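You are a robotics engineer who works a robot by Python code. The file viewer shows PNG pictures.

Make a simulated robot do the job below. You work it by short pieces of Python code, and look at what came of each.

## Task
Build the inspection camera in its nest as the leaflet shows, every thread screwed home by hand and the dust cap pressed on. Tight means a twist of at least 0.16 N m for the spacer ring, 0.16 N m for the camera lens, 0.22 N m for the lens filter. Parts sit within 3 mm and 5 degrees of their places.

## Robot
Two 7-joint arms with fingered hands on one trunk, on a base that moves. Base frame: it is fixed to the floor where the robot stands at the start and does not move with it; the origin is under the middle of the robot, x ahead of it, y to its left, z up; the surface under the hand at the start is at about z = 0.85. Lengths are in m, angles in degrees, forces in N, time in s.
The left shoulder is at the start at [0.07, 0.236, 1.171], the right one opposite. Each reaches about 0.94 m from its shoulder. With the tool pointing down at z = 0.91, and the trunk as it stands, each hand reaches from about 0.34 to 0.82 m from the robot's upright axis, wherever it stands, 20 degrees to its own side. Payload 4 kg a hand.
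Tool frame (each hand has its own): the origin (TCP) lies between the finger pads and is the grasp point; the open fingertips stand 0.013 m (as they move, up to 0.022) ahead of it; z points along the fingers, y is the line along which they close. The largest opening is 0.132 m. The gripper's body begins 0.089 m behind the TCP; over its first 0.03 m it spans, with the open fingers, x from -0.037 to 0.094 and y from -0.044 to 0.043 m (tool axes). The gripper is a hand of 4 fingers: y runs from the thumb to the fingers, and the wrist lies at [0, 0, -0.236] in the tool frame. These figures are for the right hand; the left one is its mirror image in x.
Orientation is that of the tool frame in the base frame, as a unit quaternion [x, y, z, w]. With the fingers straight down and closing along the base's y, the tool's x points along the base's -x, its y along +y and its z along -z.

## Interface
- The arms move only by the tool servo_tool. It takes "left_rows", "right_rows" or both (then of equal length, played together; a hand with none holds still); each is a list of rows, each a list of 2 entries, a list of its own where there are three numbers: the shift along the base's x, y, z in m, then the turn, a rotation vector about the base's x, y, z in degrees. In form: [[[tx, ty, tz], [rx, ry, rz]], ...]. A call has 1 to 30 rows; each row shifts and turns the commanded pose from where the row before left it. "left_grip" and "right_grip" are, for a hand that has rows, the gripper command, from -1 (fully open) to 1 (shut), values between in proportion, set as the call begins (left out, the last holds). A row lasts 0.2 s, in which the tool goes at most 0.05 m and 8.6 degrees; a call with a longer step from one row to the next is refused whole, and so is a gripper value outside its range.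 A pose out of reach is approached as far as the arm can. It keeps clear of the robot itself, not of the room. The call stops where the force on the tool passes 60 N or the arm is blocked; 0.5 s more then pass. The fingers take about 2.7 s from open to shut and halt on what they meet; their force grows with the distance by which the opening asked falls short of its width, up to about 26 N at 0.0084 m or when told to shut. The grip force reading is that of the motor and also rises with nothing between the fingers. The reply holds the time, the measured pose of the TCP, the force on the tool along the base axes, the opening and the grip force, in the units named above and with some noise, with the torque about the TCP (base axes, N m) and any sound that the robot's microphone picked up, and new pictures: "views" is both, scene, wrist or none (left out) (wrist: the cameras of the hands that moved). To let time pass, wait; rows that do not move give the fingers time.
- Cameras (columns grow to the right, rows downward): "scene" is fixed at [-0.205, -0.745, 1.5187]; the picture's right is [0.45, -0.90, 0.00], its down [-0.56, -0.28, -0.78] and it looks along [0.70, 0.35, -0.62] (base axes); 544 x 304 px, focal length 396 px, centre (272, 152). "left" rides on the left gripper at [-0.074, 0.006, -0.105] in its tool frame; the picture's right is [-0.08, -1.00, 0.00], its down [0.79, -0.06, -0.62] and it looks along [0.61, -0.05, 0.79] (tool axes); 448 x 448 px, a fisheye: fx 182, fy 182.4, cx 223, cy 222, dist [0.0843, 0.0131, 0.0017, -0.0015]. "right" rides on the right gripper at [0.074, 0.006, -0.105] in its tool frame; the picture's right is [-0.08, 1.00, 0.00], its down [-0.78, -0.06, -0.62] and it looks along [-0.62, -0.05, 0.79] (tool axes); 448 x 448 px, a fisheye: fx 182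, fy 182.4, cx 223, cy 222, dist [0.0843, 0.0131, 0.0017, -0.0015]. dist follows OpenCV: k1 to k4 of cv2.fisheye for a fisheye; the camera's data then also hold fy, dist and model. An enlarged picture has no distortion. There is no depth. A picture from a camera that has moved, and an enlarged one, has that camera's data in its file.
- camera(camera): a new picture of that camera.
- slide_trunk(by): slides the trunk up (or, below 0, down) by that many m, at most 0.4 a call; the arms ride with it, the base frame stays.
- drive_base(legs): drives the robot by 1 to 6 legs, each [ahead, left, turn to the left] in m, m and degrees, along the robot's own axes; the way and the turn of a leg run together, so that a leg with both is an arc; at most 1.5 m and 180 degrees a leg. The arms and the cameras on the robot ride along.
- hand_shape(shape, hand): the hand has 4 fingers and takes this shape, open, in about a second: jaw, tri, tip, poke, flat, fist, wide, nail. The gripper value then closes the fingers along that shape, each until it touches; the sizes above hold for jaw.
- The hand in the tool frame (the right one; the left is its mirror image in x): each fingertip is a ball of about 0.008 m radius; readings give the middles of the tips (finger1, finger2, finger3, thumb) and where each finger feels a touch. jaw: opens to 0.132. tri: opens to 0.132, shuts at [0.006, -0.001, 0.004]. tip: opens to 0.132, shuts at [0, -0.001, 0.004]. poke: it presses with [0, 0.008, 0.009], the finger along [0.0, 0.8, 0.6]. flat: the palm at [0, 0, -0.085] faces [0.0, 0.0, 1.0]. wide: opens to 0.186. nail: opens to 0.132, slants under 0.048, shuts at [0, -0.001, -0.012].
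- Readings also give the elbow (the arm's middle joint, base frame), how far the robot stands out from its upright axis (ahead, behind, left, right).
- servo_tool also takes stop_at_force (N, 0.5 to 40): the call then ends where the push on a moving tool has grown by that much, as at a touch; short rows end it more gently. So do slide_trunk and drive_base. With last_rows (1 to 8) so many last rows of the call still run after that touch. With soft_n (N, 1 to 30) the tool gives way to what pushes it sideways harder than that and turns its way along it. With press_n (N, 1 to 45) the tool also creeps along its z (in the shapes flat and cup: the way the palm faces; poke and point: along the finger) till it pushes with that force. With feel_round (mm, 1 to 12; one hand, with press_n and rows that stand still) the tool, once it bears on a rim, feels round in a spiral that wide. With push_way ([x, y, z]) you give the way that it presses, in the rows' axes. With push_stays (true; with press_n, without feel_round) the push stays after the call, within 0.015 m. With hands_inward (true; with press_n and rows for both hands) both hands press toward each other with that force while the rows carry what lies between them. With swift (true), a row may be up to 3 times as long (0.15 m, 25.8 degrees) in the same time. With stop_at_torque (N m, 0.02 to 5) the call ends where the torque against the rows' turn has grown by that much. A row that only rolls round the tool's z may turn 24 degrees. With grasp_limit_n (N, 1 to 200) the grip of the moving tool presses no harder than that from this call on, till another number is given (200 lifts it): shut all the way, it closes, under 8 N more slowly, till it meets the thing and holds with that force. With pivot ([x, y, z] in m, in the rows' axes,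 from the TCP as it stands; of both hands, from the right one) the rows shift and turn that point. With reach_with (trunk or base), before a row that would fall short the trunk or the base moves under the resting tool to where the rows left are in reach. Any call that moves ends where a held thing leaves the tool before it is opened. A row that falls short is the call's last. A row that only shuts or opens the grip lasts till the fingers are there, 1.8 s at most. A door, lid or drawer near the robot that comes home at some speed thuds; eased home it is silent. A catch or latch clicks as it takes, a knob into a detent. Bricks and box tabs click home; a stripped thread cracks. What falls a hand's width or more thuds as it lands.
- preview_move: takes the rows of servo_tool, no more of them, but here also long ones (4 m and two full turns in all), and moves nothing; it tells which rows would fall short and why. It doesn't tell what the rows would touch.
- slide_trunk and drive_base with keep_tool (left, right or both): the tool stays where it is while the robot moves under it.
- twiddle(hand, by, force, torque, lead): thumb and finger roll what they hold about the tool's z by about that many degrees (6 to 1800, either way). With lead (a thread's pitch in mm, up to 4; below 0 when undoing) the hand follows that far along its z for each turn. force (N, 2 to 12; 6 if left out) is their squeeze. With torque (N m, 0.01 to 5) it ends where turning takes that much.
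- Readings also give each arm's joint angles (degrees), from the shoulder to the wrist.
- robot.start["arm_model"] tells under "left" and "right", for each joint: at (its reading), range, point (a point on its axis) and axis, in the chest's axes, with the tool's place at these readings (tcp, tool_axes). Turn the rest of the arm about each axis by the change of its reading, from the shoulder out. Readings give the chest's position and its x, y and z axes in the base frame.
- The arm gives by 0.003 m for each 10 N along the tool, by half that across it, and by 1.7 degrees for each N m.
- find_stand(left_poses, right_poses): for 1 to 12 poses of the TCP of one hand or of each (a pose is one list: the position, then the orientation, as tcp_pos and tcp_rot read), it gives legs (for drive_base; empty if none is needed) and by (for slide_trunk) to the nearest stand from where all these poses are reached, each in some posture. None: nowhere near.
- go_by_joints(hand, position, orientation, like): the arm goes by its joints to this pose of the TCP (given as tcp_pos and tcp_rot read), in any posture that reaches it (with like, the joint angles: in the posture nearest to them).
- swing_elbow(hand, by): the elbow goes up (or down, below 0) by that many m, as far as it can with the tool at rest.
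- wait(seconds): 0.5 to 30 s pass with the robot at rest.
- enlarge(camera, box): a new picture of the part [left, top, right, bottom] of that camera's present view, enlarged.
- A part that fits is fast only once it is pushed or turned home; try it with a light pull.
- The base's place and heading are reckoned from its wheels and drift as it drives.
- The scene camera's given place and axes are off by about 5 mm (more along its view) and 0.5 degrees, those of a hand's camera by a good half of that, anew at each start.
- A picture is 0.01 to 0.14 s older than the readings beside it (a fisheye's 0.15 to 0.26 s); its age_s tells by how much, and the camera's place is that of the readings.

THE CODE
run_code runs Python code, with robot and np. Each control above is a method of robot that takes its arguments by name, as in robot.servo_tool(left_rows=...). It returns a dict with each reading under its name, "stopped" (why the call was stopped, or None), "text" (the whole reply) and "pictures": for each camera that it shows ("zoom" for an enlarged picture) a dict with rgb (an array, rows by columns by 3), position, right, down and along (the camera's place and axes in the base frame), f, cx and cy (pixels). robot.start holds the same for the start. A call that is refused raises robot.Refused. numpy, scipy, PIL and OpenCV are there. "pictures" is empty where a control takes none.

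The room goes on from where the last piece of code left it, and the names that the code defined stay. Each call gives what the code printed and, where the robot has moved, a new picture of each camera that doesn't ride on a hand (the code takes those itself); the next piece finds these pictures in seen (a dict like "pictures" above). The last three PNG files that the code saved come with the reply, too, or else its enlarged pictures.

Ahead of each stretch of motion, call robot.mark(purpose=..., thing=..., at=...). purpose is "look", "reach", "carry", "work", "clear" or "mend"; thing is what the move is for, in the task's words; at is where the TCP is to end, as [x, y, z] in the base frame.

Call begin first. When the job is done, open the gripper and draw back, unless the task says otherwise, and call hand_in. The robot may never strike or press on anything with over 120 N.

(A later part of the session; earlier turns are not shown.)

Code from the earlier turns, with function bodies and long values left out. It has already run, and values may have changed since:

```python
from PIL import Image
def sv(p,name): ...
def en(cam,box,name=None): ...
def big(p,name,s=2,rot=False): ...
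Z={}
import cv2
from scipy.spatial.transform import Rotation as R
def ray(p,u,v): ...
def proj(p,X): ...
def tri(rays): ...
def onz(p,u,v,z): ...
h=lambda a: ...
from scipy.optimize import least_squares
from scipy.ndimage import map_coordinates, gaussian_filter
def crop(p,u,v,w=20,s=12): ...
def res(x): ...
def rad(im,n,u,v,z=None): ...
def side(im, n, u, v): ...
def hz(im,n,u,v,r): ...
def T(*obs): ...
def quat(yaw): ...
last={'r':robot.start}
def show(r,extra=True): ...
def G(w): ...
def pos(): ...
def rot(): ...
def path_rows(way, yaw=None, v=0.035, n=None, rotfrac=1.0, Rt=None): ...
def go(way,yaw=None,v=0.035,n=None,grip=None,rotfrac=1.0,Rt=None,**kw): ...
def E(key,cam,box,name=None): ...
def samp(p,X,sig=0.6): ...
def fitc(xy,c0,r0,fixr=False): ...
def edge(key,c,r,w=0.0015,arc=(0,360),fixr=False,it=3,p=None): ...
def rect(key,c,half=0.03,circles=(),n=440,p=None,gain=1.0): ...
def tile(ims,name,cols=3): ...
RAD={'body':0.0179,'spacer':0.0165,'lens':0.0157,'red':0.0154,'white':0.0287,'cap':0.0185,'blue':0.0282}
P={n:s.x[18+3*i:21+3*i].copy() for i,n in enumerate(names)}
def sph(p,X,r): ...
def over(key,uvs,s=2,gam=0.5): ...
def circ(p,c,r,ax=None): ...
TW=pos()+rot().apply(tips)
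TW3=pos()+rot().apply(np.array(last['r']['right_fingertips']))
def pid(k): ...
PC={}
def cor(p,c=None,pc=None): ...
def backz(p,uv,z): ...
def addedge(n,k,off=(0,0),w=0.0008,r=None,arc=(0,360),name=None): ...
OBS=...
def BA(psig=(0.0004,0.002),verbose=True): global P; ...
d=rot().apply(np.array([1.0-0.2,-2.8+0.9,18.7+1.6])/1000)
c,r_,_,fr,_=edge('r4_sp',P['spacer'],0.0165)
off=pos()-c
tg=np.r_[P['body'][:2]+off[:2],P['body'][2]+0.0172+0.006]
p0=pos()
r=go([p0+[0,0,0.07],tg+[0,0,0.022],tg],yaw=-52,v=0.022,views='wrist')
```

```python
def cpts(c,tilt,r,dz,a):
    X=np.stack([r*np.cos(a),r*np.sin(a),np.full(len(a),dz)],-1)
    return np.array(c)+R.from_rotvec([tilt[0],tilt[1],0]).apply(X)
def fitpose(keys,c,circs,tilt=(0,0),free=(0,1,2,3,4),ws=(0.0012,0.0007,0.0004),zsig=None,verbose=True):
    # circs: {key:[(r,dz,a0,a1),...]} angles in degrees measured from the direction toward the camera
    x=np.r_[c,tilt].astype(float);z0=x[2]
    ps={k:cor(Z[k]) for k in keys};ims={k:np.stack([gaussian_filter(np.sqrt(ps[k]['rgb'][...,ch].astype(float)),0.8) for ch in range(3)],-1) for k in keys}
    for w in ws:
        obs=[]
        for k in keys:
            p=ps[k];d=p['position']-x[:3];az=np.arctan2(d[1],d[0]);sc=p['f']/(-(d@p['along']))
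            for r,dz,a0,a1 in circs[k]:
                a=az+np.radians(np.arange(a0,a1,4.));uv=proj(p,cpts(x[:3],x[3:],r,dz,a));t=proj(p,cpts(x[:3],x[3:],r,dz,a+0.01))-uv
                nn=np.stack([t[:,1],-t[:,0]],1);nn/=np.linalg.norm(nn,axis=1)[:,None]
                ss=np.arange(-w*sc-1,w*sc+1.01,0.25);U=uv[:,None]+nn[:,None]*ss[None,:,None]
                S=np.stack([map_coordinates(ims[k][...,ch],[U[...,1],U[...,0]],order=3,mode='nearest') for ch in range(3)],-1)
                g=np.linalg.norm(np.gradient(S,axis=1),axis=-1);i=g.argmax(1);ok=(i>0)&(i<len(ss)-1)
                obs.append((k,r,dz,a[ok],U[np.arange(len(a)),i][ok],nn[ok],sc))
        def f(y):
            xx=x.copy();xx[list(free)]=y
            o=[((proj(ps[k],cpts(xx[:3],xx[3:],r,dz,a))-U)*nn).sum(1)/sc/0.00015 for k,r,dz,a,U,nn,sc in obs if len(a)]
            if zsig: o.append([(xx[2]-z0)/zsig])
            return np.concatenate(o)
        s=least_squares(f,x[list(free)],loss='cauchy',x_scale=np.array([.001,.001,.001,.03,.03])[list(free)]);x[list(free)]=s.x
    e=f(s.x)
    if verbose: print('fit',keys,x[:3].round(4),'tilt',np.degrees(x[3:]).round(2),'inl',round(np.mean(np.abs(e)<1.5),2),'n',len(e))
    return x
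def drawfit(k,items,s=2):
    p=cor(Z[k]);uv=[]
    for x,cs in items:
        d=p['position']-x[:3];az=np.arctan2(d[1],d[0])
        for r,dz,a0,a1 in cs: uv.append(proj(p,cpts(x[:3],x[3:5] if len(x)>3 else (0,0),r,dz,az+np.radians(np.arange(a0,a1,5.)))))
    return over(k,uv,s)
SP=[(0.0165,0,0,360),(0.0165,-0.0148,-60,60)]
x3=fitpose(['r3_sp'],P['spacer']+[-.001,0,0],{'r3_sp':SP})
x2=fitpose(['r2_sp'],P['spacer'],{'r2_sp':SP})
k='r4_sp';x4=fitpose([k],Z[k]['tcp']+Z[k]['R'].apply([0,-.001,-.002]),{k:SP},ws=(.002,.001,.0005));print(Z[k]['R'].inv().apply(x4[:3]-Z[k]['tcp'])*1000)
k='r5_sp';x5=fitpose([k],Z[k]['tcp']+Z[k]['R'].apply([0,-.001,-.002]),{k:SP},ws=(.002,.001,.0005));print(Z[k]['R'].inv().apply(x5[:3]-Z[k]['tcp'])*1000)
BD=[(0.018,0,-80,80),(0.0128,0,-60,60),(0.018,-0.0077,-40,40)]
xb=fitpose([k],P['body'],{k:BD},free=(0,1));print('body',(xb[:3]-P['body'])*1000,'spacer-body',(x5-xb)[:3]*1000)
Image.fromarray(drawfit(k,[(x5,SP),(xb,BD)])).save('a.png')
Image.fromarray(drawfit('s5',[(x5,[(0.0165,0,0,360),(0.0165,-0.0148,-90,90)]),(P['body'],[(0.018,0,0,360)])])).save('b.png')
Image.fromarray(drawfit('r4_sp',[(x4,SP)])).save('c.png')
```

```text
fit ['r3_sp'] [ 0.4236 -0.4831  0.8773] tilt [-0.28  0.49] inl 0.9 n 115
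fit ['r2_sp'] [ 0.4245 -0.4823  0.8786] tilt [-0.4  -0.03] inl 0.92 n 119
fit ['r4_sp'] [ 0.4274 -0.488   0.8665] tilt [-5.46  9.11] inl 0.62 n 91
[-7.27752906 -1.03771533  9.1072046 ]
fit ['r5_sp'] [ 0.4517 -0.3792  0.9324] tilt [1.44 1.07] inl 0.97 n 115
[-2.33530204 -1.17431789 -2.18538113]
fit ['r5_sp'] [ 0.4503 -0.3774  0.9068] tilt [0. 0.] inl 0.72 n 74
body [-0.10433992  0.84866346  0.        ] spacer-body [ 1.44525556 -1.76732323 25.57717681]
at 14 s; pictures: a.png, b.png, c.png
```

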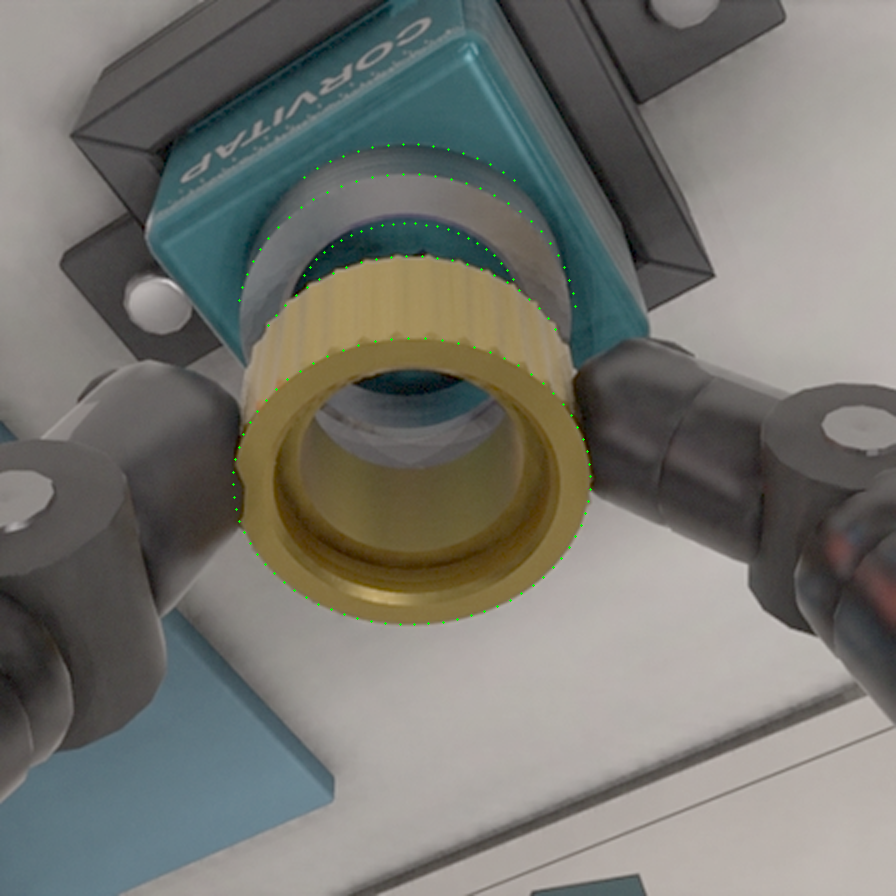

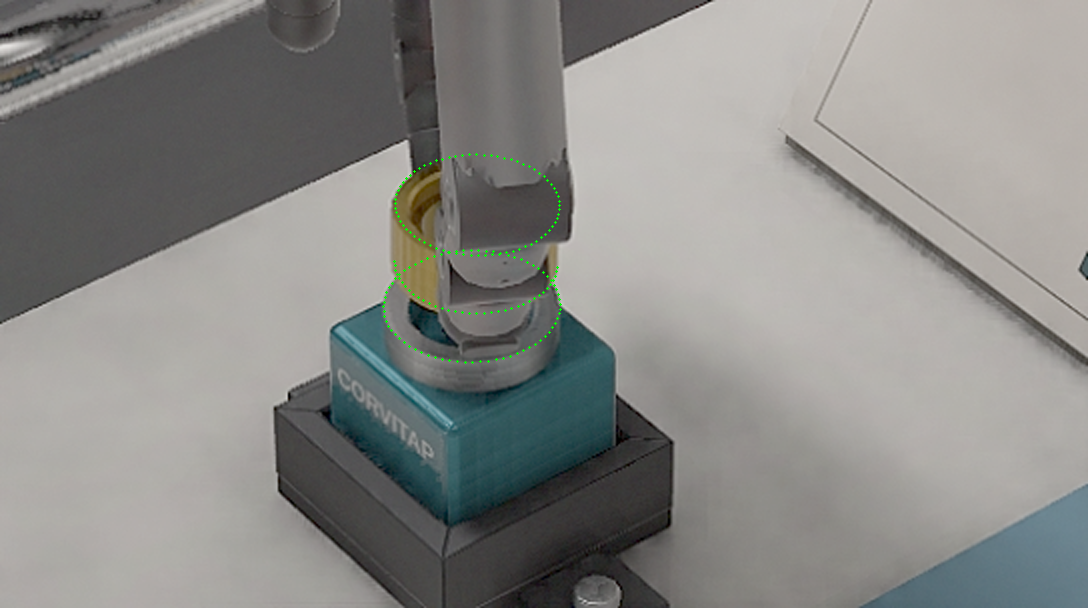

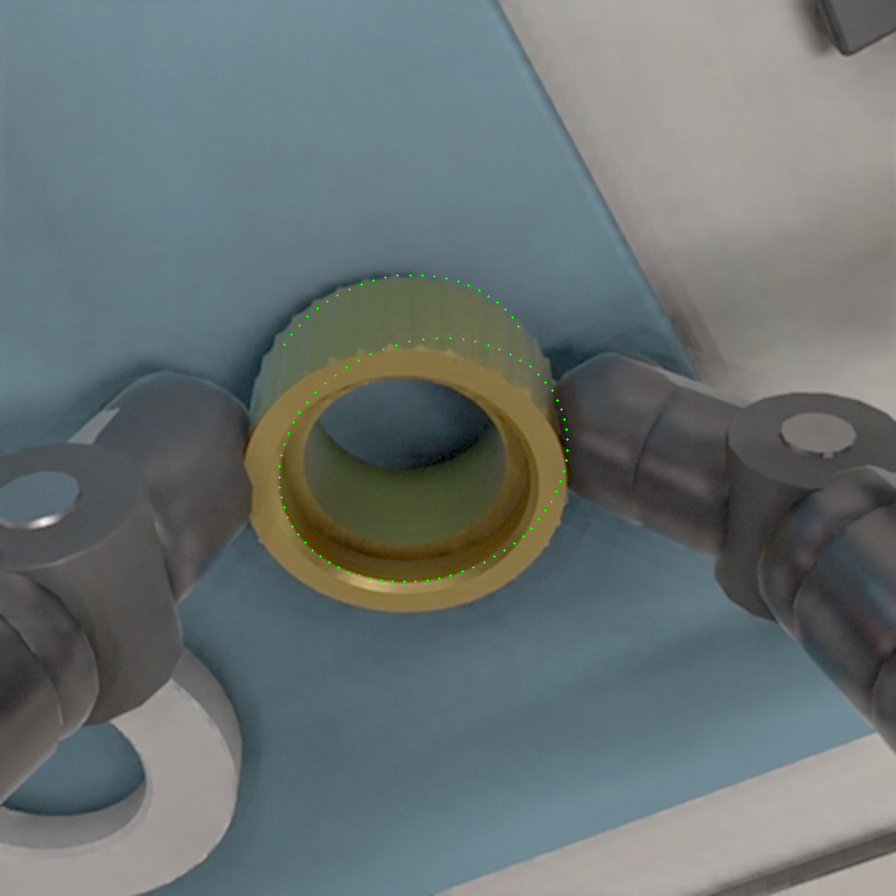

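```python
def rows(d,n,rv=(0,0,0)): return [[[float(a)/n for a in d],[float(a)/n for a in rv]] for _ in range(n)]
tg=pos()+[-0.0006,0.0008,-0.009]
robot.mark(purpose='carry',thing='spacer ring',at=list(map(float,tg)))
rw=rows([-0.0007,0.0009,-0.004],2,(-0.7,-0.8,0))+rows([0,0,-0.008],6)
r=show(robot.servo_tool(right_rows=rw,stop_at_force=3))
E('r6_sp','right',[175,155,285,265]);E('s6','scene',[225,128,305,178],'c.png')
k='r6_sp';x6=fitpose([k],Z[k]['tcp']+Z[k]['R'].apply([-.0023,-.0012,-.002]),{k:SP},ws=(.001,.0007,.0005));print(Z[k]['R'].inv().apply(x6[:3]-Z[k]['tcp'])*1000)
BD=[(0.018,0,-60,60),(0.018,-0.0077,-50,50)]
xb=fitpose([k],P['body'],{k:BD},free=(0,1));print('body',(xb[:3]-P['body'])*1000,'spacer-body',(x6-xb)[:3]*1000)
Image.fromarray(drawfit(k,[(x6,SP),(xb,BD)])).save('a.png')
```

```text
t 16.2 stop stopped in row 8 (right hand): the force on the tool changed by as much as was asked; the commanded pose now lies on the row's line, as far along as the tool got pos [ 0.4513 -0.3764  0.9225] rpy [  0.2   -0.92 -52.31] F [-2.2, 0.6, 1.3] T [0.03, 0.01, -0.02] open 0.0283 gf 10.4
  tips [[0.0236, 0.0786, 0.0031], [0.0006, 0.0218, 0.0042], [-0.0236, 0.0781, 0.0036], [-0.0003, -0.0238, 0.0036]]
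  | right_touch: [-, [-0.0011, 0.0154, 0.0056], -, [0.0004, -0.017, 0.0038]]
  | right joints allow a turn about the tool's z of: [70.0, -280.0]
  | stopped in row 8 (right hand): the force on the tool changed by as much as was asked; the commanded pose now lies on the row's line, as far along as the tool got
fit ['r6_sp'] [ 0.4506 -0.377   0.9257] tilt [0.51 0.44] inl 0.97 n 116
[-0.11875338 -0.91032725 -3.2304186 ]
fit ['r6_sp'] [ 0.4509 -0.3773  0.9068] tilt [0. 0.] inl 0.75 n 52
body [0.51021623 0.91419288 0.        ] spacer-body [-0.26800014  0.33240996 18.94157871]
at 16 s; pictures: scene, c.png, a.png
```

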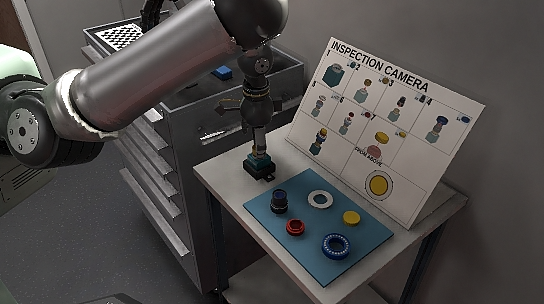

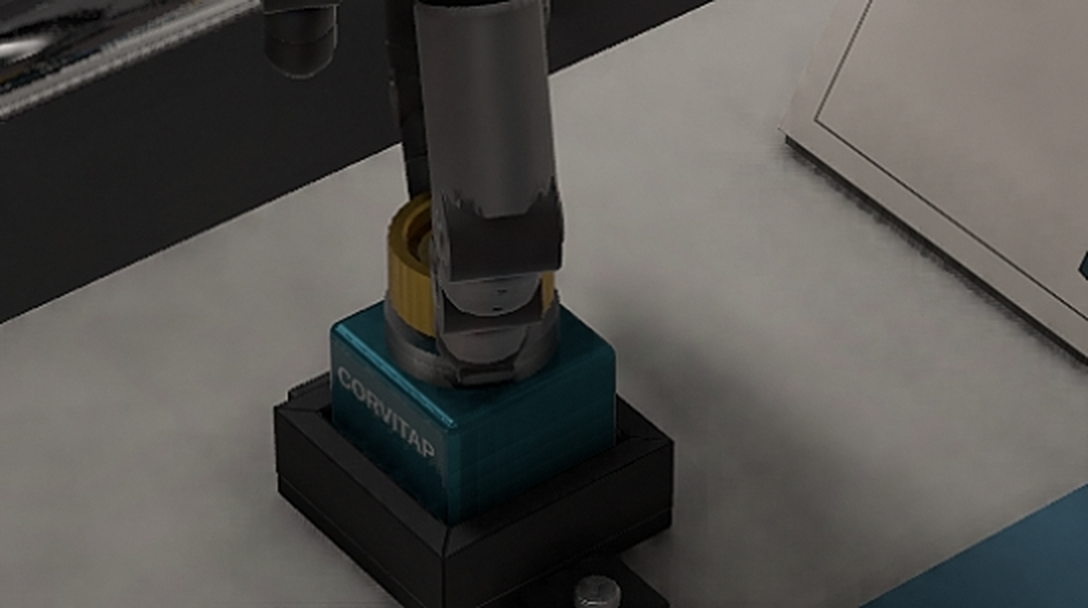

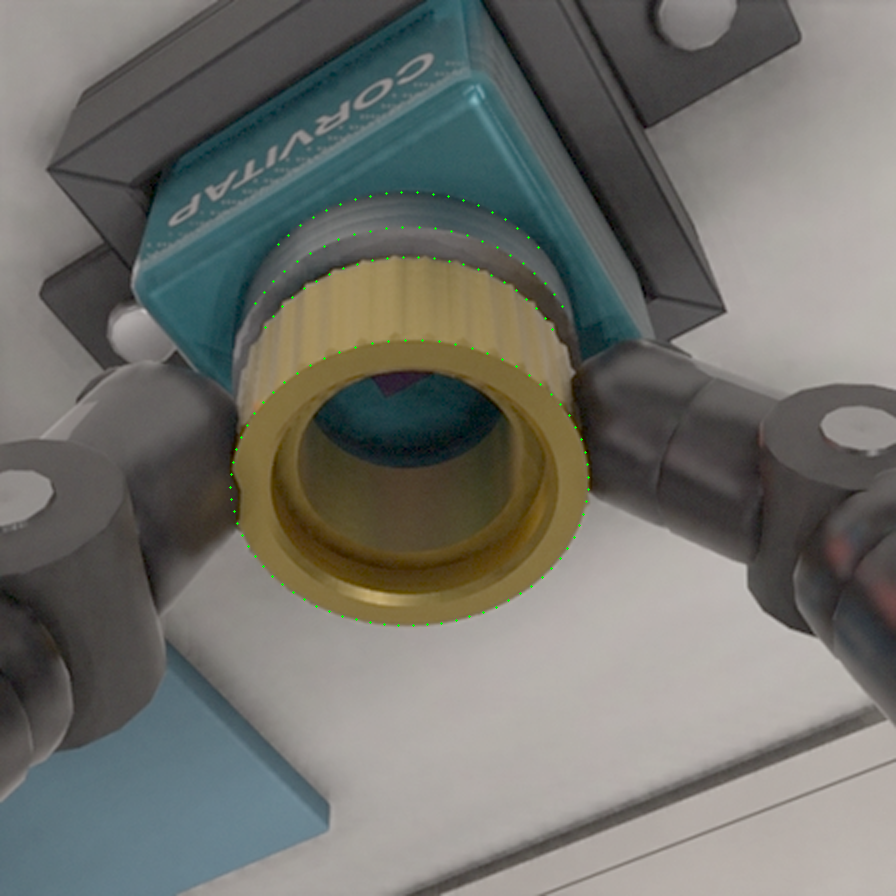

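```python
r=show(robot.wait(seconds=0.6))
p=Z['r2_f'];MC=np.stack([p['right'],p['down'],p['along']],1);MOUNT_R=p['R'].inv().as_matrix()@MC;MOUNT_T=p['R'].inv().apply(p['position']-p['tcp']);print(MOUNT_T,MOUNT_R)
MOUNT_T=np.array(MOUNT_T)
def tool_of(p):
    M=np.stack([p['right'],p['down'],p['along']],1);Rt=R.from_matrix(M@MOUNT_R.T);return p['position']-Rt.apply(MOUNT_T),Rt
def intool(k,X):
    t,Rt=tool_of(Z[k]);return (Rt.inv().apply(np.array(X[:3])-t)*1000).round(2)
for k in ('r2_sp','r3_sp','r4_sp','r5_sp','r6_sp'):
    t,Rt=tool_of(Z[k]);print(k,((t-Z[k]['tcp'])*1000).round(2),np.degrees((Rt*Z[k]['R'].inv()).as_rotvec()).round(2))
print(intool('r5_sp',x5),intool('r6_sp',x6))
```

```text
t 16.8 stop None pos [ 0.4514 -0.3764  0.9225] rpy [  0.2   -0.92 -52.31] F [-1.8, 0.4, 1.8] T [0.03, 0.02, -0.01] open 0.0283 gf 9.6
  tips [[0.0236, 0.0786, 0.0031], [0.0006, 0.0218, 0.0042], [-0.0236, 0.0781, 0.0036], [-0.0003, -0.0238, 0.0036]]
  | right_mean force: [-1.65, 0.02, 1.85]
  | right_touch: [-, [0.0003, 0.0161, 0.0053], -, [0.0009, -0.0172, 0.0041]]
[ 0.07543005  0.00685287 -0.10424647] [[-0.07596544 -0.78219038 -0.61832968]
 [ 0.99709052 -0.05833857 -0.04870263]
 [ 0.001987   -0.62024637  0.78446619]]
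r2_sp [-0.06 -0.01 -0.07] [ 0.02  0.09 -0.01]
r3_sp [-1.54 -0.65  0.99] [ 0.18  0.2  -0.04]
r4_sp [-1.66 -2.06  2.06] [ 0.33  0.15 -0.19]
r5_sp [-0.47 -2.12  1.16] [ 0.22 -0.02 -0.12]
r6_sp [-1.46 -0.11  1.9 ] [ 0.3   0.03 -0.09]
[-0.95  0.5  -1.02] [-0.89  0.31 -1.32]
at 17 s; pictures: scene
```

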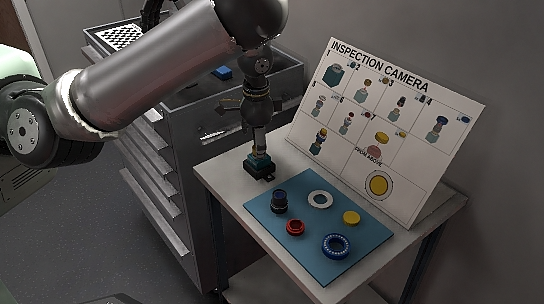

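```python
Z['r_all']['tcp']=np.array(robot.start['right_tcp_pos']);Z['r_all']['R']=R.from_quat(robot.start['right_tcp_rot'])
ks=('r_all','r2_sp','r3_sp','r4_sp','r5_sp','r6_sp')
Ts=[Z[k]['R'].inv().apply(Z[k]['position']-Z[k]['tcp']) for k in ks];print(np.round(Ts,4))
MOUNT_T=np.mean(Ts,0);MOUNT_R=R.from_matrix([Z[k]['R'].inv().as_matrix()@np.stack([Z[k]['right'],Z[k]['down'],Z[k]['along']],1) for k in ks]).mean().as_matrix();print(MOUNT_T,MOUNT_R.round(3))
MOUNT_T=np.clip(MOUNT_T,np.array([.074,.006,-.105])-.0005,np.array([.074,.006,-.105])+.0005)
for k in ks:
    t,Rt=tool_of(Z[k]);print(k,t.round(4),(Rt*R.from_quat([0,1,0,0]).inv()).as_euler('xyz',degrees=True).round(2),((t-Z[k]['tcp'])*1000).round(2))
def tw(k,v):
    t,Rt=tool_of(Z[k]);return t+Rt.apply(v)
f2=tw('r2_f',[0,0.036,0.005]);f3=tw('r3_sp',[0,0.0324,0.005])
KNOWN=[('r3_sp',f3,728,424,0.0006),('r2_f',f2,678,428,0.0006),('s2_f',f2,465,379,0.0007),('s3b',f3,480,215,0.0007)]
OBS+=[('matB','r4_sp',0,0)][:0]+[('matB','r5_sp',336,798),('matB','r6_sp',331,825),('bolt','r5_sp',157,305)]
BA(psig=(0.0004,0.002))
k='r6_sp';x6=fitpose([k],x6[:3],{k:SP},ws=(.0015,.0007,.0005));print(intool(k,x6))
```

```text
[[ 0.0738  0.006  -0.1069]
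 [ 0.0753  0.0069 -0.1043]
 [ 0.0754  0.0054 -0.1056]
 [ 0.0742  0.0044 -0.1068]
 [ 0.0737  0.0051 -0.1056]
 [ 0.0757  0.0055 -0.1065]]
[ 0.07469351  0.00552584 -0.10595671] [[-0.078 -0.784 -0.615]
 [ 0.997 -0.06  -0.049]
 [ 0.001 -0.617  0.787]]
r_all [ 0.3532 -0.5179  1.1696] [ 0.11  0.02 -0.03] [0.86 0.43 1.57]
r2_sp [ 0.4249 -0.4773  0.934 ] [ -0.17  -0.25 -25.09] [ 0.02  1.43 -1.05]
r3_sp [ 0.4261 -0.4816  0.8965] [  0.09  -0.1  -51.8 ] [-0.83  0.6   0.02]
r4_sp [ 0.4228 -0.4824  0.8767] [ -0.39   0.2  -51.79] [-0.95 -0.8   1.08]
r5_sp [ 0.4515 -0.3775  0.9304] [  0.09   0.47 -52.33] [ 0.25 -0.87  0.19]
r6_sp [ 0.4506 -0.3753  0.9234] [  0.29  -0.87 -52.31] [-0.72  1.13  0.92]
scene [ -2.3  -1.2 -16. ] [-0.76 -0.19 -0.8 ] [2.3 2.  2.2]
left [ 0.   1.2 -4. ] [ 0.08 -0.05  0.18] [1.3 1.6 2. ]
right [-1.8  0.7 -2. ] [-0.09 -0.07  0.02] [0.7 0.5 1. ]
r [ 0.01 -0.35 -0.06] [ 0.08  0.06 -0.07]
r2 [-0.2  -0.18  0.9 ] [ 0.05 -0.05 -0.04]
r3 [ 0.49  0.27 -0.29] [0.01 0.07 0.11]
r5 [-0.16  0.21 -0.29] [-0.16 -0.05 -0.  ]
r6 [-0.11  0.05 -0.01] [-0.02 -0.04  0.01]
blue [ 0.2993 -0.6386  0.8735] [0.9 0.7 0.9]
body [ 0.4503 -0.3768  0.9063] [0.7 0.4 0.8]
bolt [ 0.4327 -0.4151  0.8577] [0.7 0.4 0.9]
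cap [ 0.3892 -0.6425  0.8686] [0.9 0.6 0.9]
lens [ 0.3447 -0.4856  0.9078] [0.7 0.5 0.8]
matA [ 0.3203 -0.4036  0.8575] [0.8 0.6 0.9]
matB [ 0.5106 -0.4913  0.8575] [0.8 0.4 0.8]
matC [ 0.3975 -0.7365  0.8575] [1.1 0.7 0.9]
matD [ 0.2073 -0.6489  0.8576] [1.  0.9 0.9]
red [ 0.3053 -0.544   0.8774] [0.8 0.6 0.9]
sensor [ 0.4503 -0.3768  0.899 ] [0.7 0.4 0.8]
spacer [ 0.4244 -0.4821  0.8771] [0.7 0.4 0.8]
white [ 0.4121 -0.5599  0.8653] [0.8 0.5 0.9]
62.441479809776816 {'body': np.float64(18.09), 'lens': np.float64(15.9), 'spacer': np.float64(16.63)}
fit ['r6_sp'] [ 0.4505 -0.3759  0.9261] tilt [0.43 0.44] inl 0.97 n 116
[-0.47 -0.43 -2.68]
at 17 s; pictures: none, as the robot has not moved
```

```python
robot.mark(purpose='work',thing='spacer ring',at=list(map(float,pos()-[0,0,0.003])))
r=show(robot.twiddle(hand='right',by=360,force=7,torque=0.2,lead=1.0))
def chk(tag,xprev,CS,ref,REF,box=[175,155,285,265],sbox=[225,128,305,178],reffree=(0,1)):
    k='r%s_x'%tag;E(k,'right',box);E('s%s'%tag,'scene',sbox,'c.png')
    xb=fitpose([k],ref,{k:REF},free=reffree,ws=(.0015,.0008,.0005))
    x=fitpose([k],xprev[:3],{k:CS},ws=(.0015,.001,.0007,.0004))
    print('in tool',intool(k,x),'part-ref',((x-xb)[:3]*1000).round(2))
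    Image.fromarray(drawfit(k,[(x,CS),(xb,REF)])).save('a.png');return x,xb
x7,xb=chk('7',x6-[0,0,.001,0,0],SP,P['body'],BD)
```

```text
t 44.5 stop None pos [ 0.4513 -0.3771  0.9214] rpy [  0.25  -0.77 -52.11] F [-0.4, 0.6, 0.9] T [0.01, -0.03, -0.02] open 0.0394 gf 0.0
  tips [[0.0226, 0.1018, -0.0122], [-0.0001, 0.028, 0.0051], [-0.0237, 0.1029, -0.0118], [0.0006, -0.03, 0.0045]]
  | right_mean force: [-0.05, -0.4, 0.03]
  | fingers rolled: 360.0
  | strokes: 3
fit ['r7_x'] [ 0.4509 -0.3772  0.9063] tilt [0. 0.] inl 0.8 n 50
fit ['r7_x'] [ 0.4502 -0.3764  0.9259] tilt [0.38 0.41] inl 0.93 n 118
in tool [ 0.96 -0.4  -3.22] part-ref [-0.68  0.85 19.61]
at 45 s; pictures: scene, c.png, a.png
```

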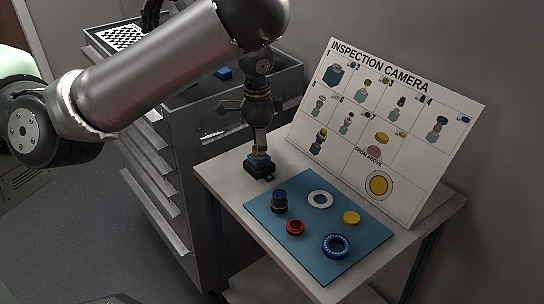

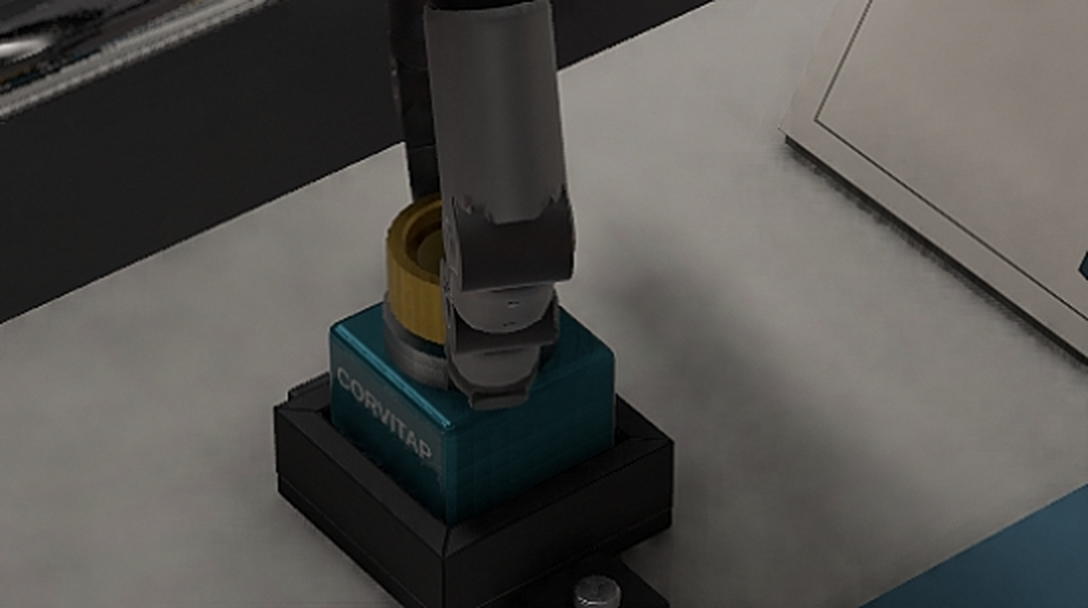

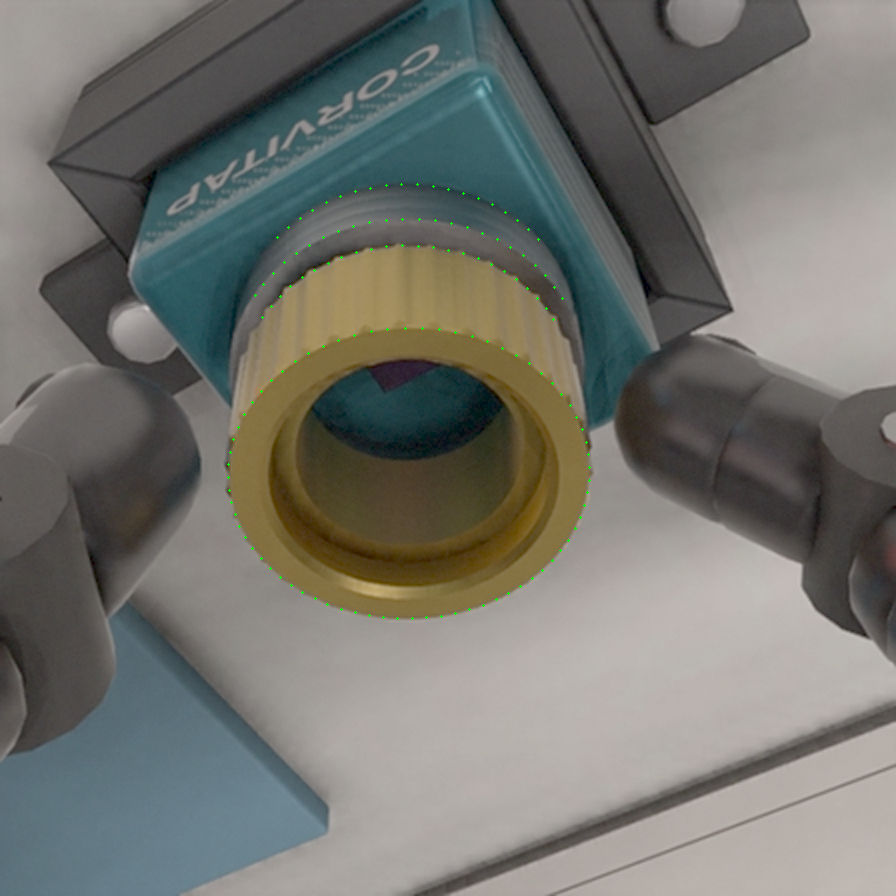

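```python
def gapz(k,CS,ref,REF,z0):
    xb=fitpose([k],ref,{k:REF},free=(0,1),ws=(.0015,.0008,.0005),verbose=False)
    x=fitpose([k],np.r_[xb[:2],ref[2]+z0],{k:CS},free=(2,),ws=(.0012,.0007,.0004),verbose=False)
    return (x[2]-ref[2])*1000
for k in('r6_sp','r7_x'):print(k,gapz(k,SP,P['body'],BD,0.0185))
def cmp(keys,box,name,s=5):
    ims=[cv2.resize((255*(Z[k]['rgb'][box[1]:box[3],box[0]:box[2]]/255.)**.55).astype(np.uint8),None,fx=s,fy=s,interpolation=cv2.INTER_CUBIC) for k in keys]
    Image.fromarray(np.hstack(ims)).save(name)
cmp(['s6','s7'],(180,85,290,205),'a.png')
```

```text
r6_sp 18.601099788425167
r7_x 18.063874508529864
at 45 s; pictures: a.png
```

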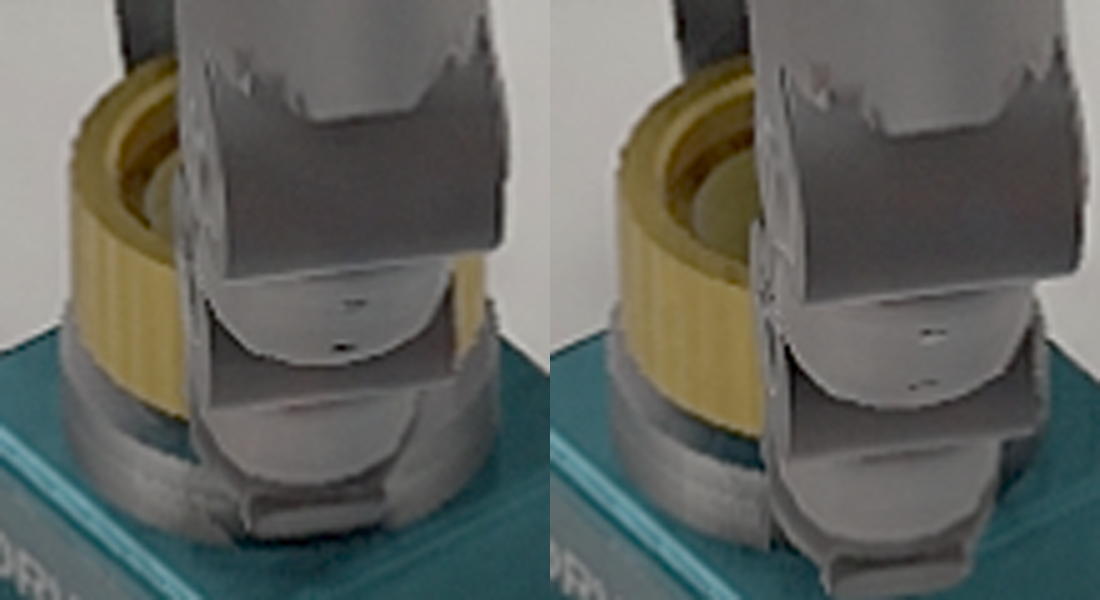

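```python
r=show(robot.twiddle(hand='right',by=720,force=7,torque=0.22,lead=0.8))
x8,xb=chk('8',x7-[0,0,.0015,0,0],SP,P['body'],BD);print(gapz('r8_x',SP,P['body'],BD,0.0168))
cmp(['s7','s8'],(180,85,290,205),'b.png')
```

```text
t 95.2 stop None pos [ 0.4526 -0.3777  0.9197] rpy [ -0.26  -0.77 -52.31] F [-0.4, -0.3, -0.6] T [-0.02, -0.02, -0.01] open 0.0398 gf 0.0
  tips [[0.023, 0.1006, -0.01], [-0.0001, 0.028, 0.0051], [-0.0227, 0.0998, -0.0086], [-0.0004, -0.0293, 0.0039]]
  | right_mean force: [0.42, -0.07, 0.2]
  | fingers rolled: 720.0
  | strokes: 5
fit ['r8_x'] [ 0.4498 -0.3779  0.9063] tilt [0. 0.] inl 0.77 n 52
fit ['r8_x'] [ 0.4493 -0.3773  0.9237] tilt [0.41 0.29] inl 0.92 n 119
in tool [ 1.36 -0.38 -2.44] part-ref [-0.53  0.64 17.46]
16.240939693275557
at 95 s; pictures: scene, c.png, a.png, b.png
```

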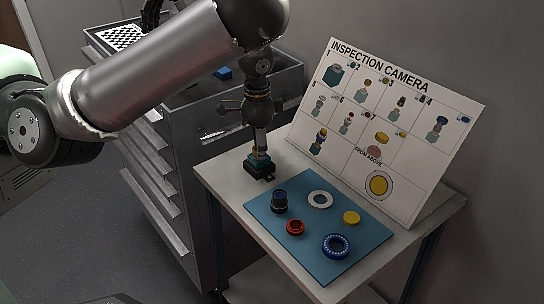

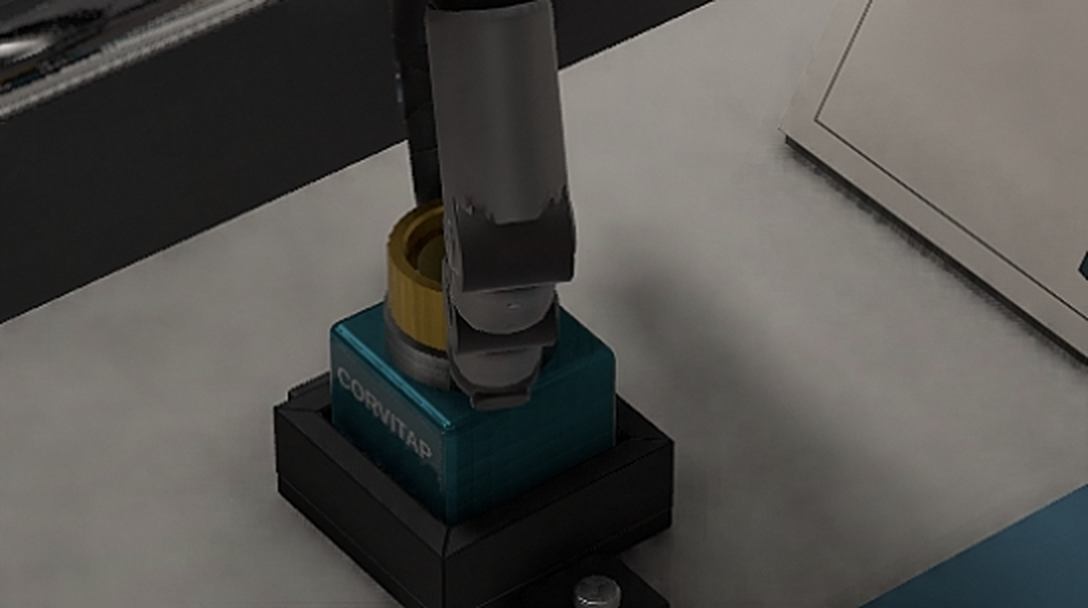

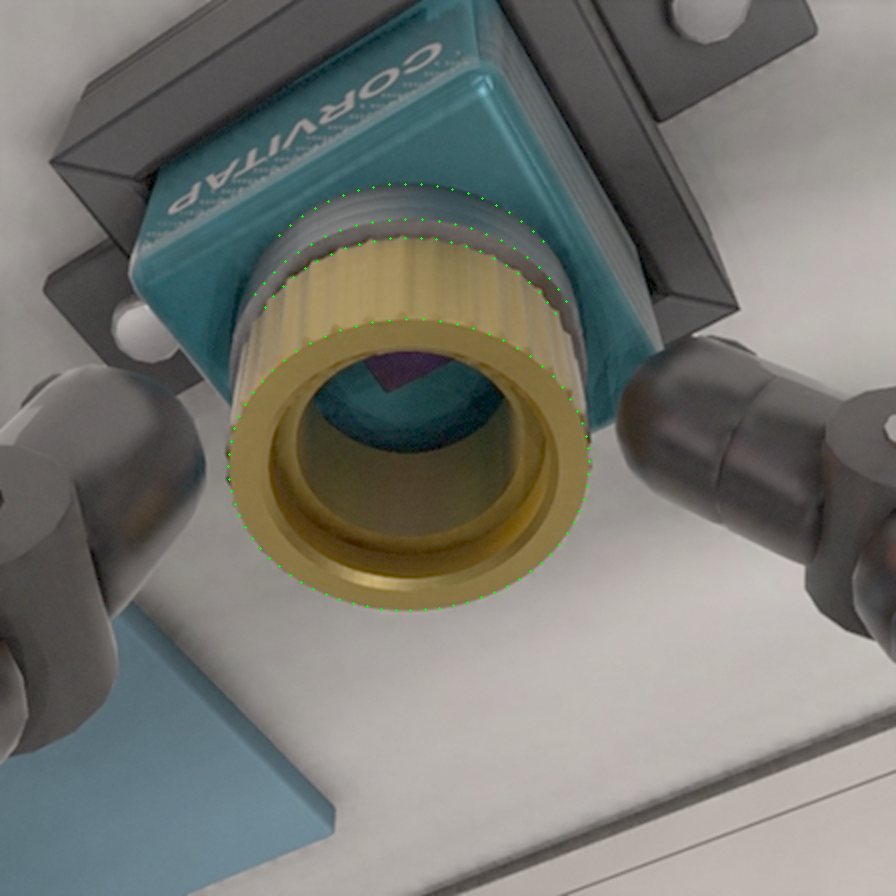

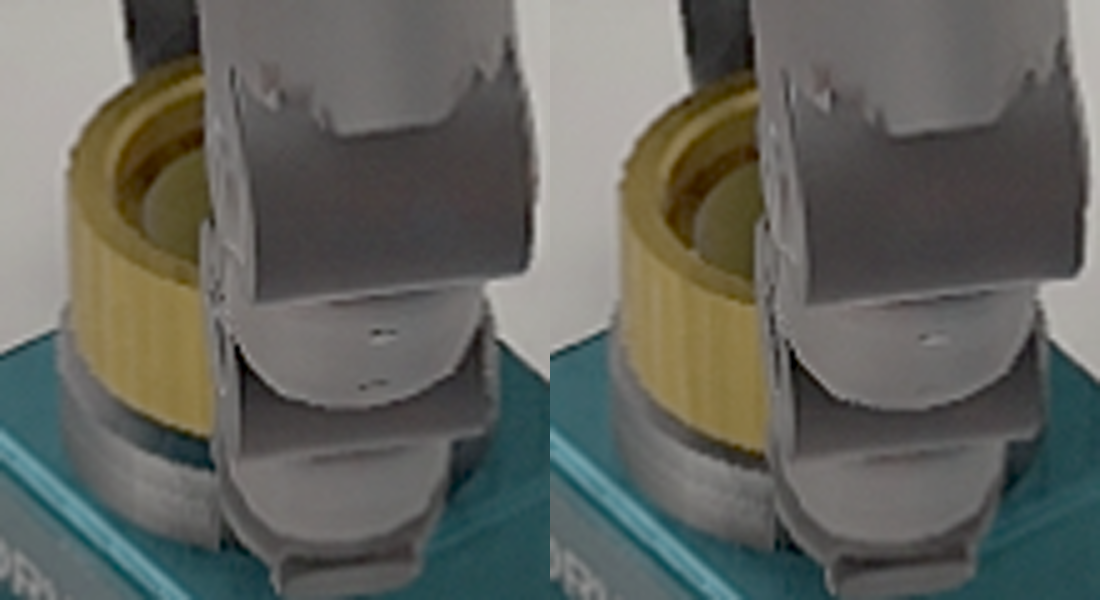

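```python
r=show(robot.twiddle(hand='right',by=900,force=9,torque=0.22,lead=0.9))
x9,xb=chk('9',x8-[0,0,.0013,0,0],SP,P['body'],BD);print(gapz('r9_x',SP,P['body'],BD,0.015))
cmp(['s8','s9'],(180,85,290,205),'b.png')
```

```text
t 159.1 stop the twist at the wrist rose to the torque asked for pos [ 0.4507 -0.3745  0.9173] rpy [ 0.46  1.81 49.55] F [0.4, -0.1, -0.4] T [-0.01, -0.02, 0.01] open 0.0421 gf 0.1
  tips [[0.0229, 0.1022, -0.0116], [-0.0001, 0.028, 0.0051], [-0.0232, 0.099, -0.0091], [-0.0007, -0.0298, 0.0036]]
  | right_mean force: [0.29, -0.15, 0.14]
  | fingers rolled: 431.0
  | strokes: 7
  | stopped: the twist at the wrist rose to the torque asked for
fit ['r9_x'] [ 0.4498 -0.3762  0.9063] tilt [0. 0.] inl 0.41 n 39
fit ['r9_x'] [ 0.4499 -0.3781  0.9228] tilt [-0.19  0.45] inl 0.94 n 119
in tool [ 2.55 -3.83 -5.18] part-ref [ 0.1  -1.85 16.53]
14.338725231956895
at 159 s; pictures: scene, c.png, a.png, b.png
```

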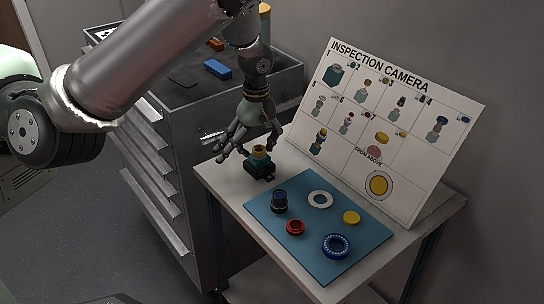

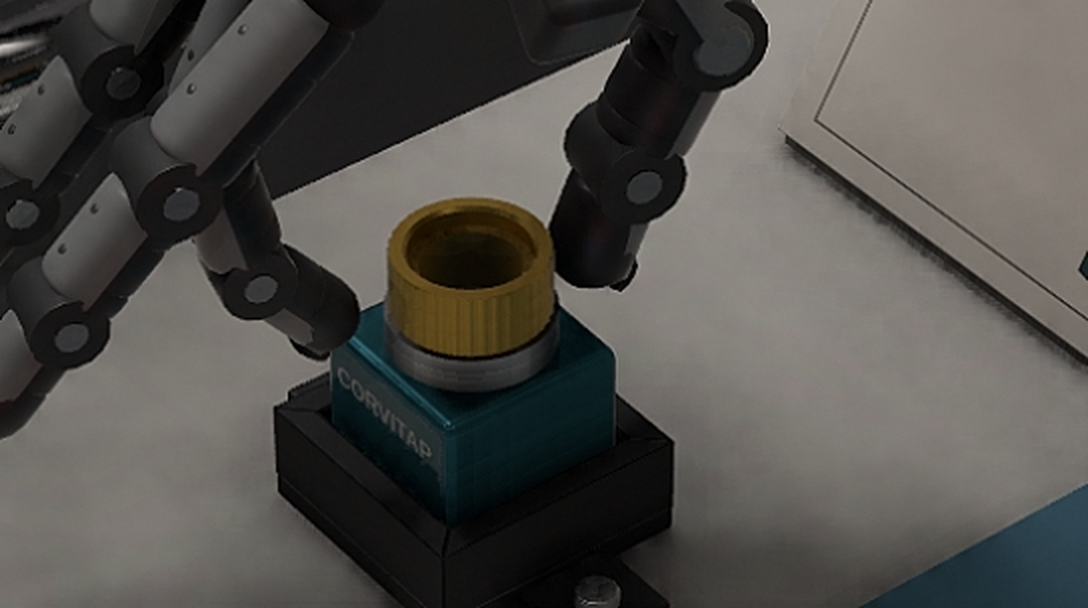

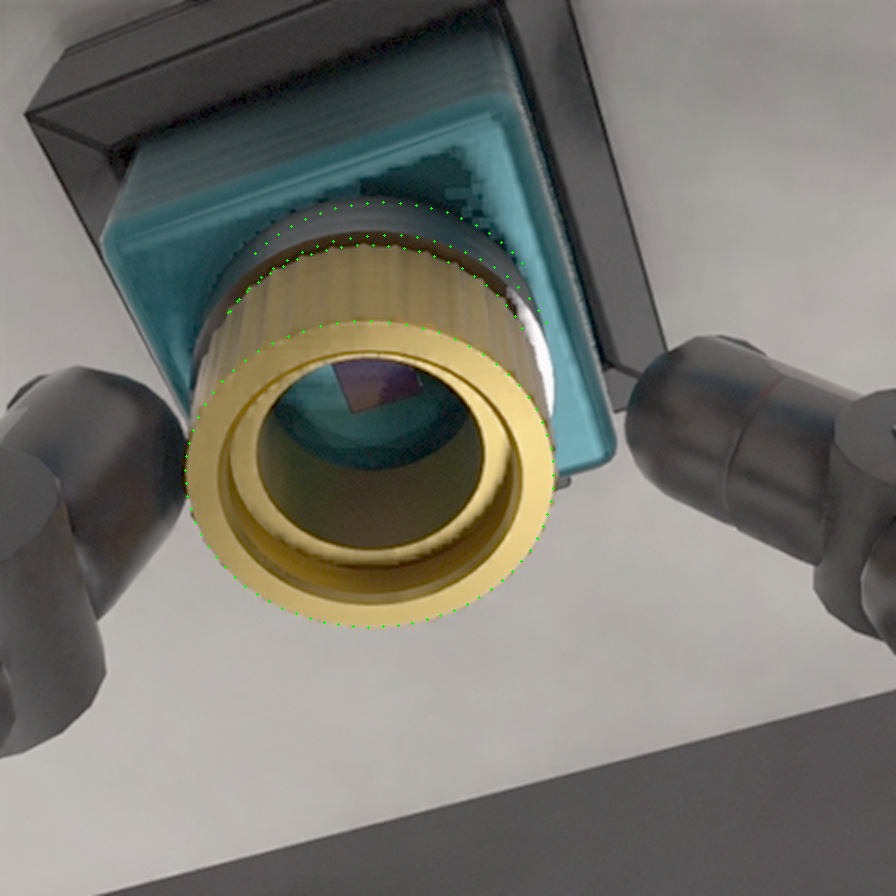

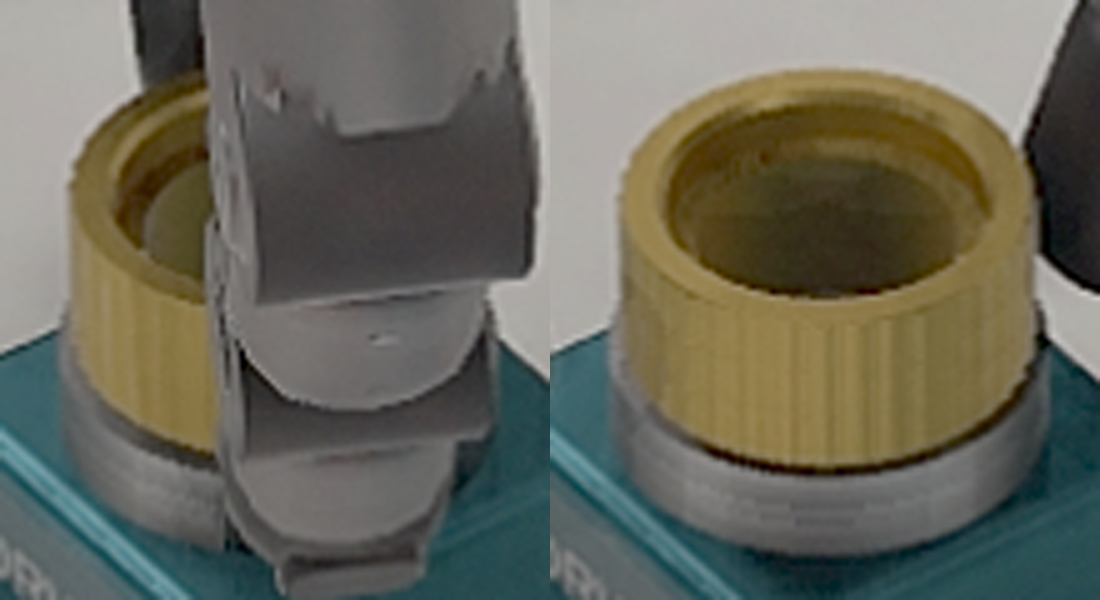

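```python
E('s9b','scene',[235,138,285,178],'a.png')
k='s9b'
xb=fitpose([k],P['body'],{k:[(0.018,0,-80,80),(0.018,-0.0077,-70,70)]},free=(0,1),ws=(.0008,.0005))
xs=fitpose([k],np.r_[xb[:2],P['body'][2]+0.015],{k:[(0.0166,0,60,300)]},free=(2,),ws=(.0008,.0005))
xk=fitpose([k],np.r_[xb[:2],P['body'][2]+0.0003],{k:[(0.0166,0,-50,50)]},free=(2,),ws=(.0004,.0003))
print((xs[2]-xb[2])*1000,(xk[2]-xb[2])*1000)
k='s_1'
xs0=fitpose([k],P['spacer'],{k:[(0.0166,0,60,300)]},free=(0,1),ws=(.0008,.0005))
xk0=fitpose([k],xs0[:3]-[0,0,.0148],{k:[(0.0166,0,-50,50)]},free=(2,),ws=(.0008,.0005));print('knurl',(xs0[2]-xk0[2])*1000)
xb0=fitpose([k],P['body'],{k:[(0.018,0,0,360)]},free=(0,1),ws=(.0008,.0005));print((xb-xb0)*1000)
print(last['r']['right_joint angles'],last['r']['right_elbow'],last['r']['chest position'])
```

```text
fit ['s9b'] [ 0.4502 -0.3768  0.9063] tilt [0. 0.] inl 0.68 n 75
fit ['s9b'] [ 0.4502 -0.3768  0.9213] tilt [0. 0.] inl 0.8 n 55
fit ['s9b'] [ 0.4502 -0.3768  0.9064] tilt [0. 0.] inl 1.0 n 25
15.078451427159134 0.17193418542515992
fit ['s_1'] [ 0.4243 -0.4821  0.8771] tilt [0. 0.] inl 0.93 n 60
fit ['s_1'] [ 0.4243 -0.4821  0.8622] tilt [0. 0.] inl 1.0 n 25
knurl 14.86699187315521
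fit ['s_1'] [ 0.4503 -0.3767  0.9063] tilt [0. 0.] inl 0.98 n 90
[-0.00574111 -0.05515329  0.          0.          0.        ]
[-28.7, 138.3, 12.5, 118.7, -49.5, 24.6, 6.0] [0.2261, -0.4634, 1.3878] [0.0048, -0.0025, 1.1696]
at 159 s; pictures: a.png
```

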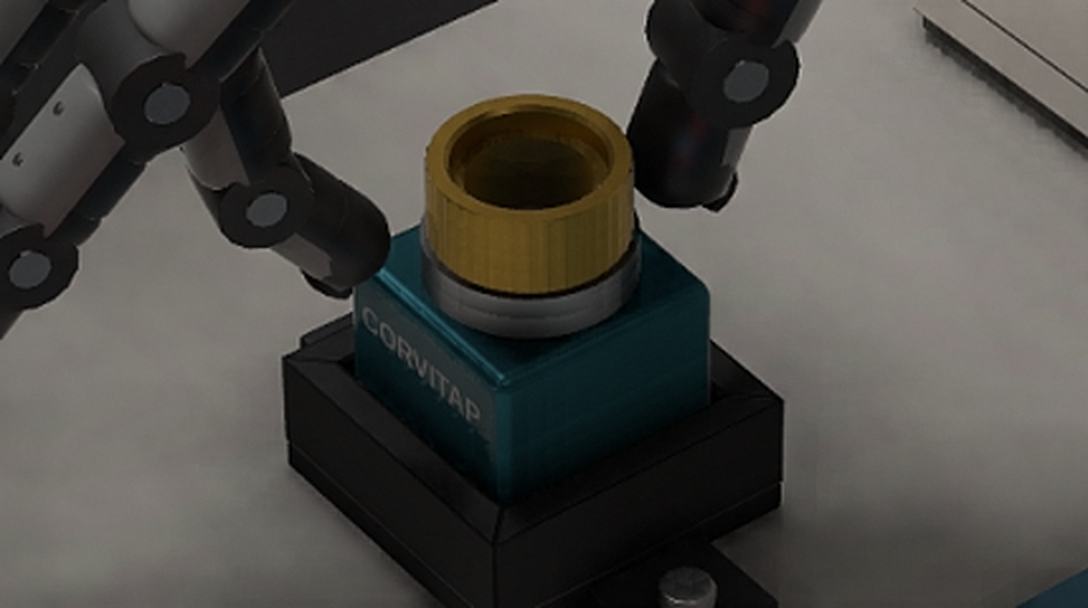

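```python
def yaw_of(Rr): return (Rr*R.from_quat([0,1,0,0]).inv()).as_euler('xyz',degrees=True)[2]
def cam_rot():
    p=robot.camera(camera='right')['pictures']['right'];t,Rt=tool_of(p)
    return (t+pos())/2,R.from_quat([Rt.as_quat(),rot().as_quat()]).mean()
def level_rv(yaw=None):
    t,Rt=cam_rot();y=yaw_of(Rt) if yaw is None else yaw
    return np.degrees((R.from_quat(quat(y))*Rt.inv()).as_rotvec())
d=rot().apply(np.array([2.2,-2.9,-3.0])/1000);rv=level_rv();print(d,rv)
robot.mark(purpose='work',thing='spacer ring',at=list(map(float,pos()+d)))
r=show(robot.servo_tool(right_rows=rows(d,2,rv)))
r=show(robot.servo_tool(right_rows=rows([0,0,0],1),right_grip=1,grasp_limit_n=20))
x10,xb=chk('10',x9,SP,P['body'],BD)
```

```text
[ 0.00085923 -0.00349873  0.00304477] [ 1.05022791 -1.5488367   0.00782186]
t 159.9 stop None pos [ 0.4504 -0.379   0.9208] rpy [-0.16  0.2  49.54] F [0.5, -0.4, -0.6] T [0.01, -0.01, 0.01] open 0.0421 gf 0.1
  tips [[0.0229, 0.1022, -0.0116], [-0.0001, 0.028, 0.0051], [-0.0224, 0.1009, -0.0109], [-0.0007, -0.0298, 0.0036]]
  | right joints allow a turn about the tool's z of: [170.0, -180.0]
t 161.4 stop None pos [ 0.4505 -0.3793  0.9206] rpy [-1.000e-02  2.600e-01  4.965e+01] F [0.4, -0.9, -0.1] T [0.02, -0.06, 0.05] open 0.0302 gf 20.1
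  tips [[0.0231, 0.0938, -0.0048], [-0.0008, 0.0225, 0.0047], [-0.0229, 0.0905, -0.0028], [-0.0002, -0.0227, 0.0032]]
  | right_mean force: [0.49, -0.18, 0.01]
  | right_touch: [-, [0.0003, 0.018, 0.0043], -, [-0.0006, -0.0172, 0.0033]]
  | right joints allow a turn about the tool's z of: [170.0, -180.0]
fit ['r10_x'] [ 0.4504 -0.376   0.9063] tilt [0. 0.] inl 0.81 n 52
fit ['r10_x'] [ 0.4487 -0.3779  0.9232] tilt [-0.35  0.14] inl 0.96 n 114
in tool [-0.2  -0.39 -2.46] part-ref [-1.74 -1.9  16.92]
at 161 s; pictures: scene, c.png, a.png
```

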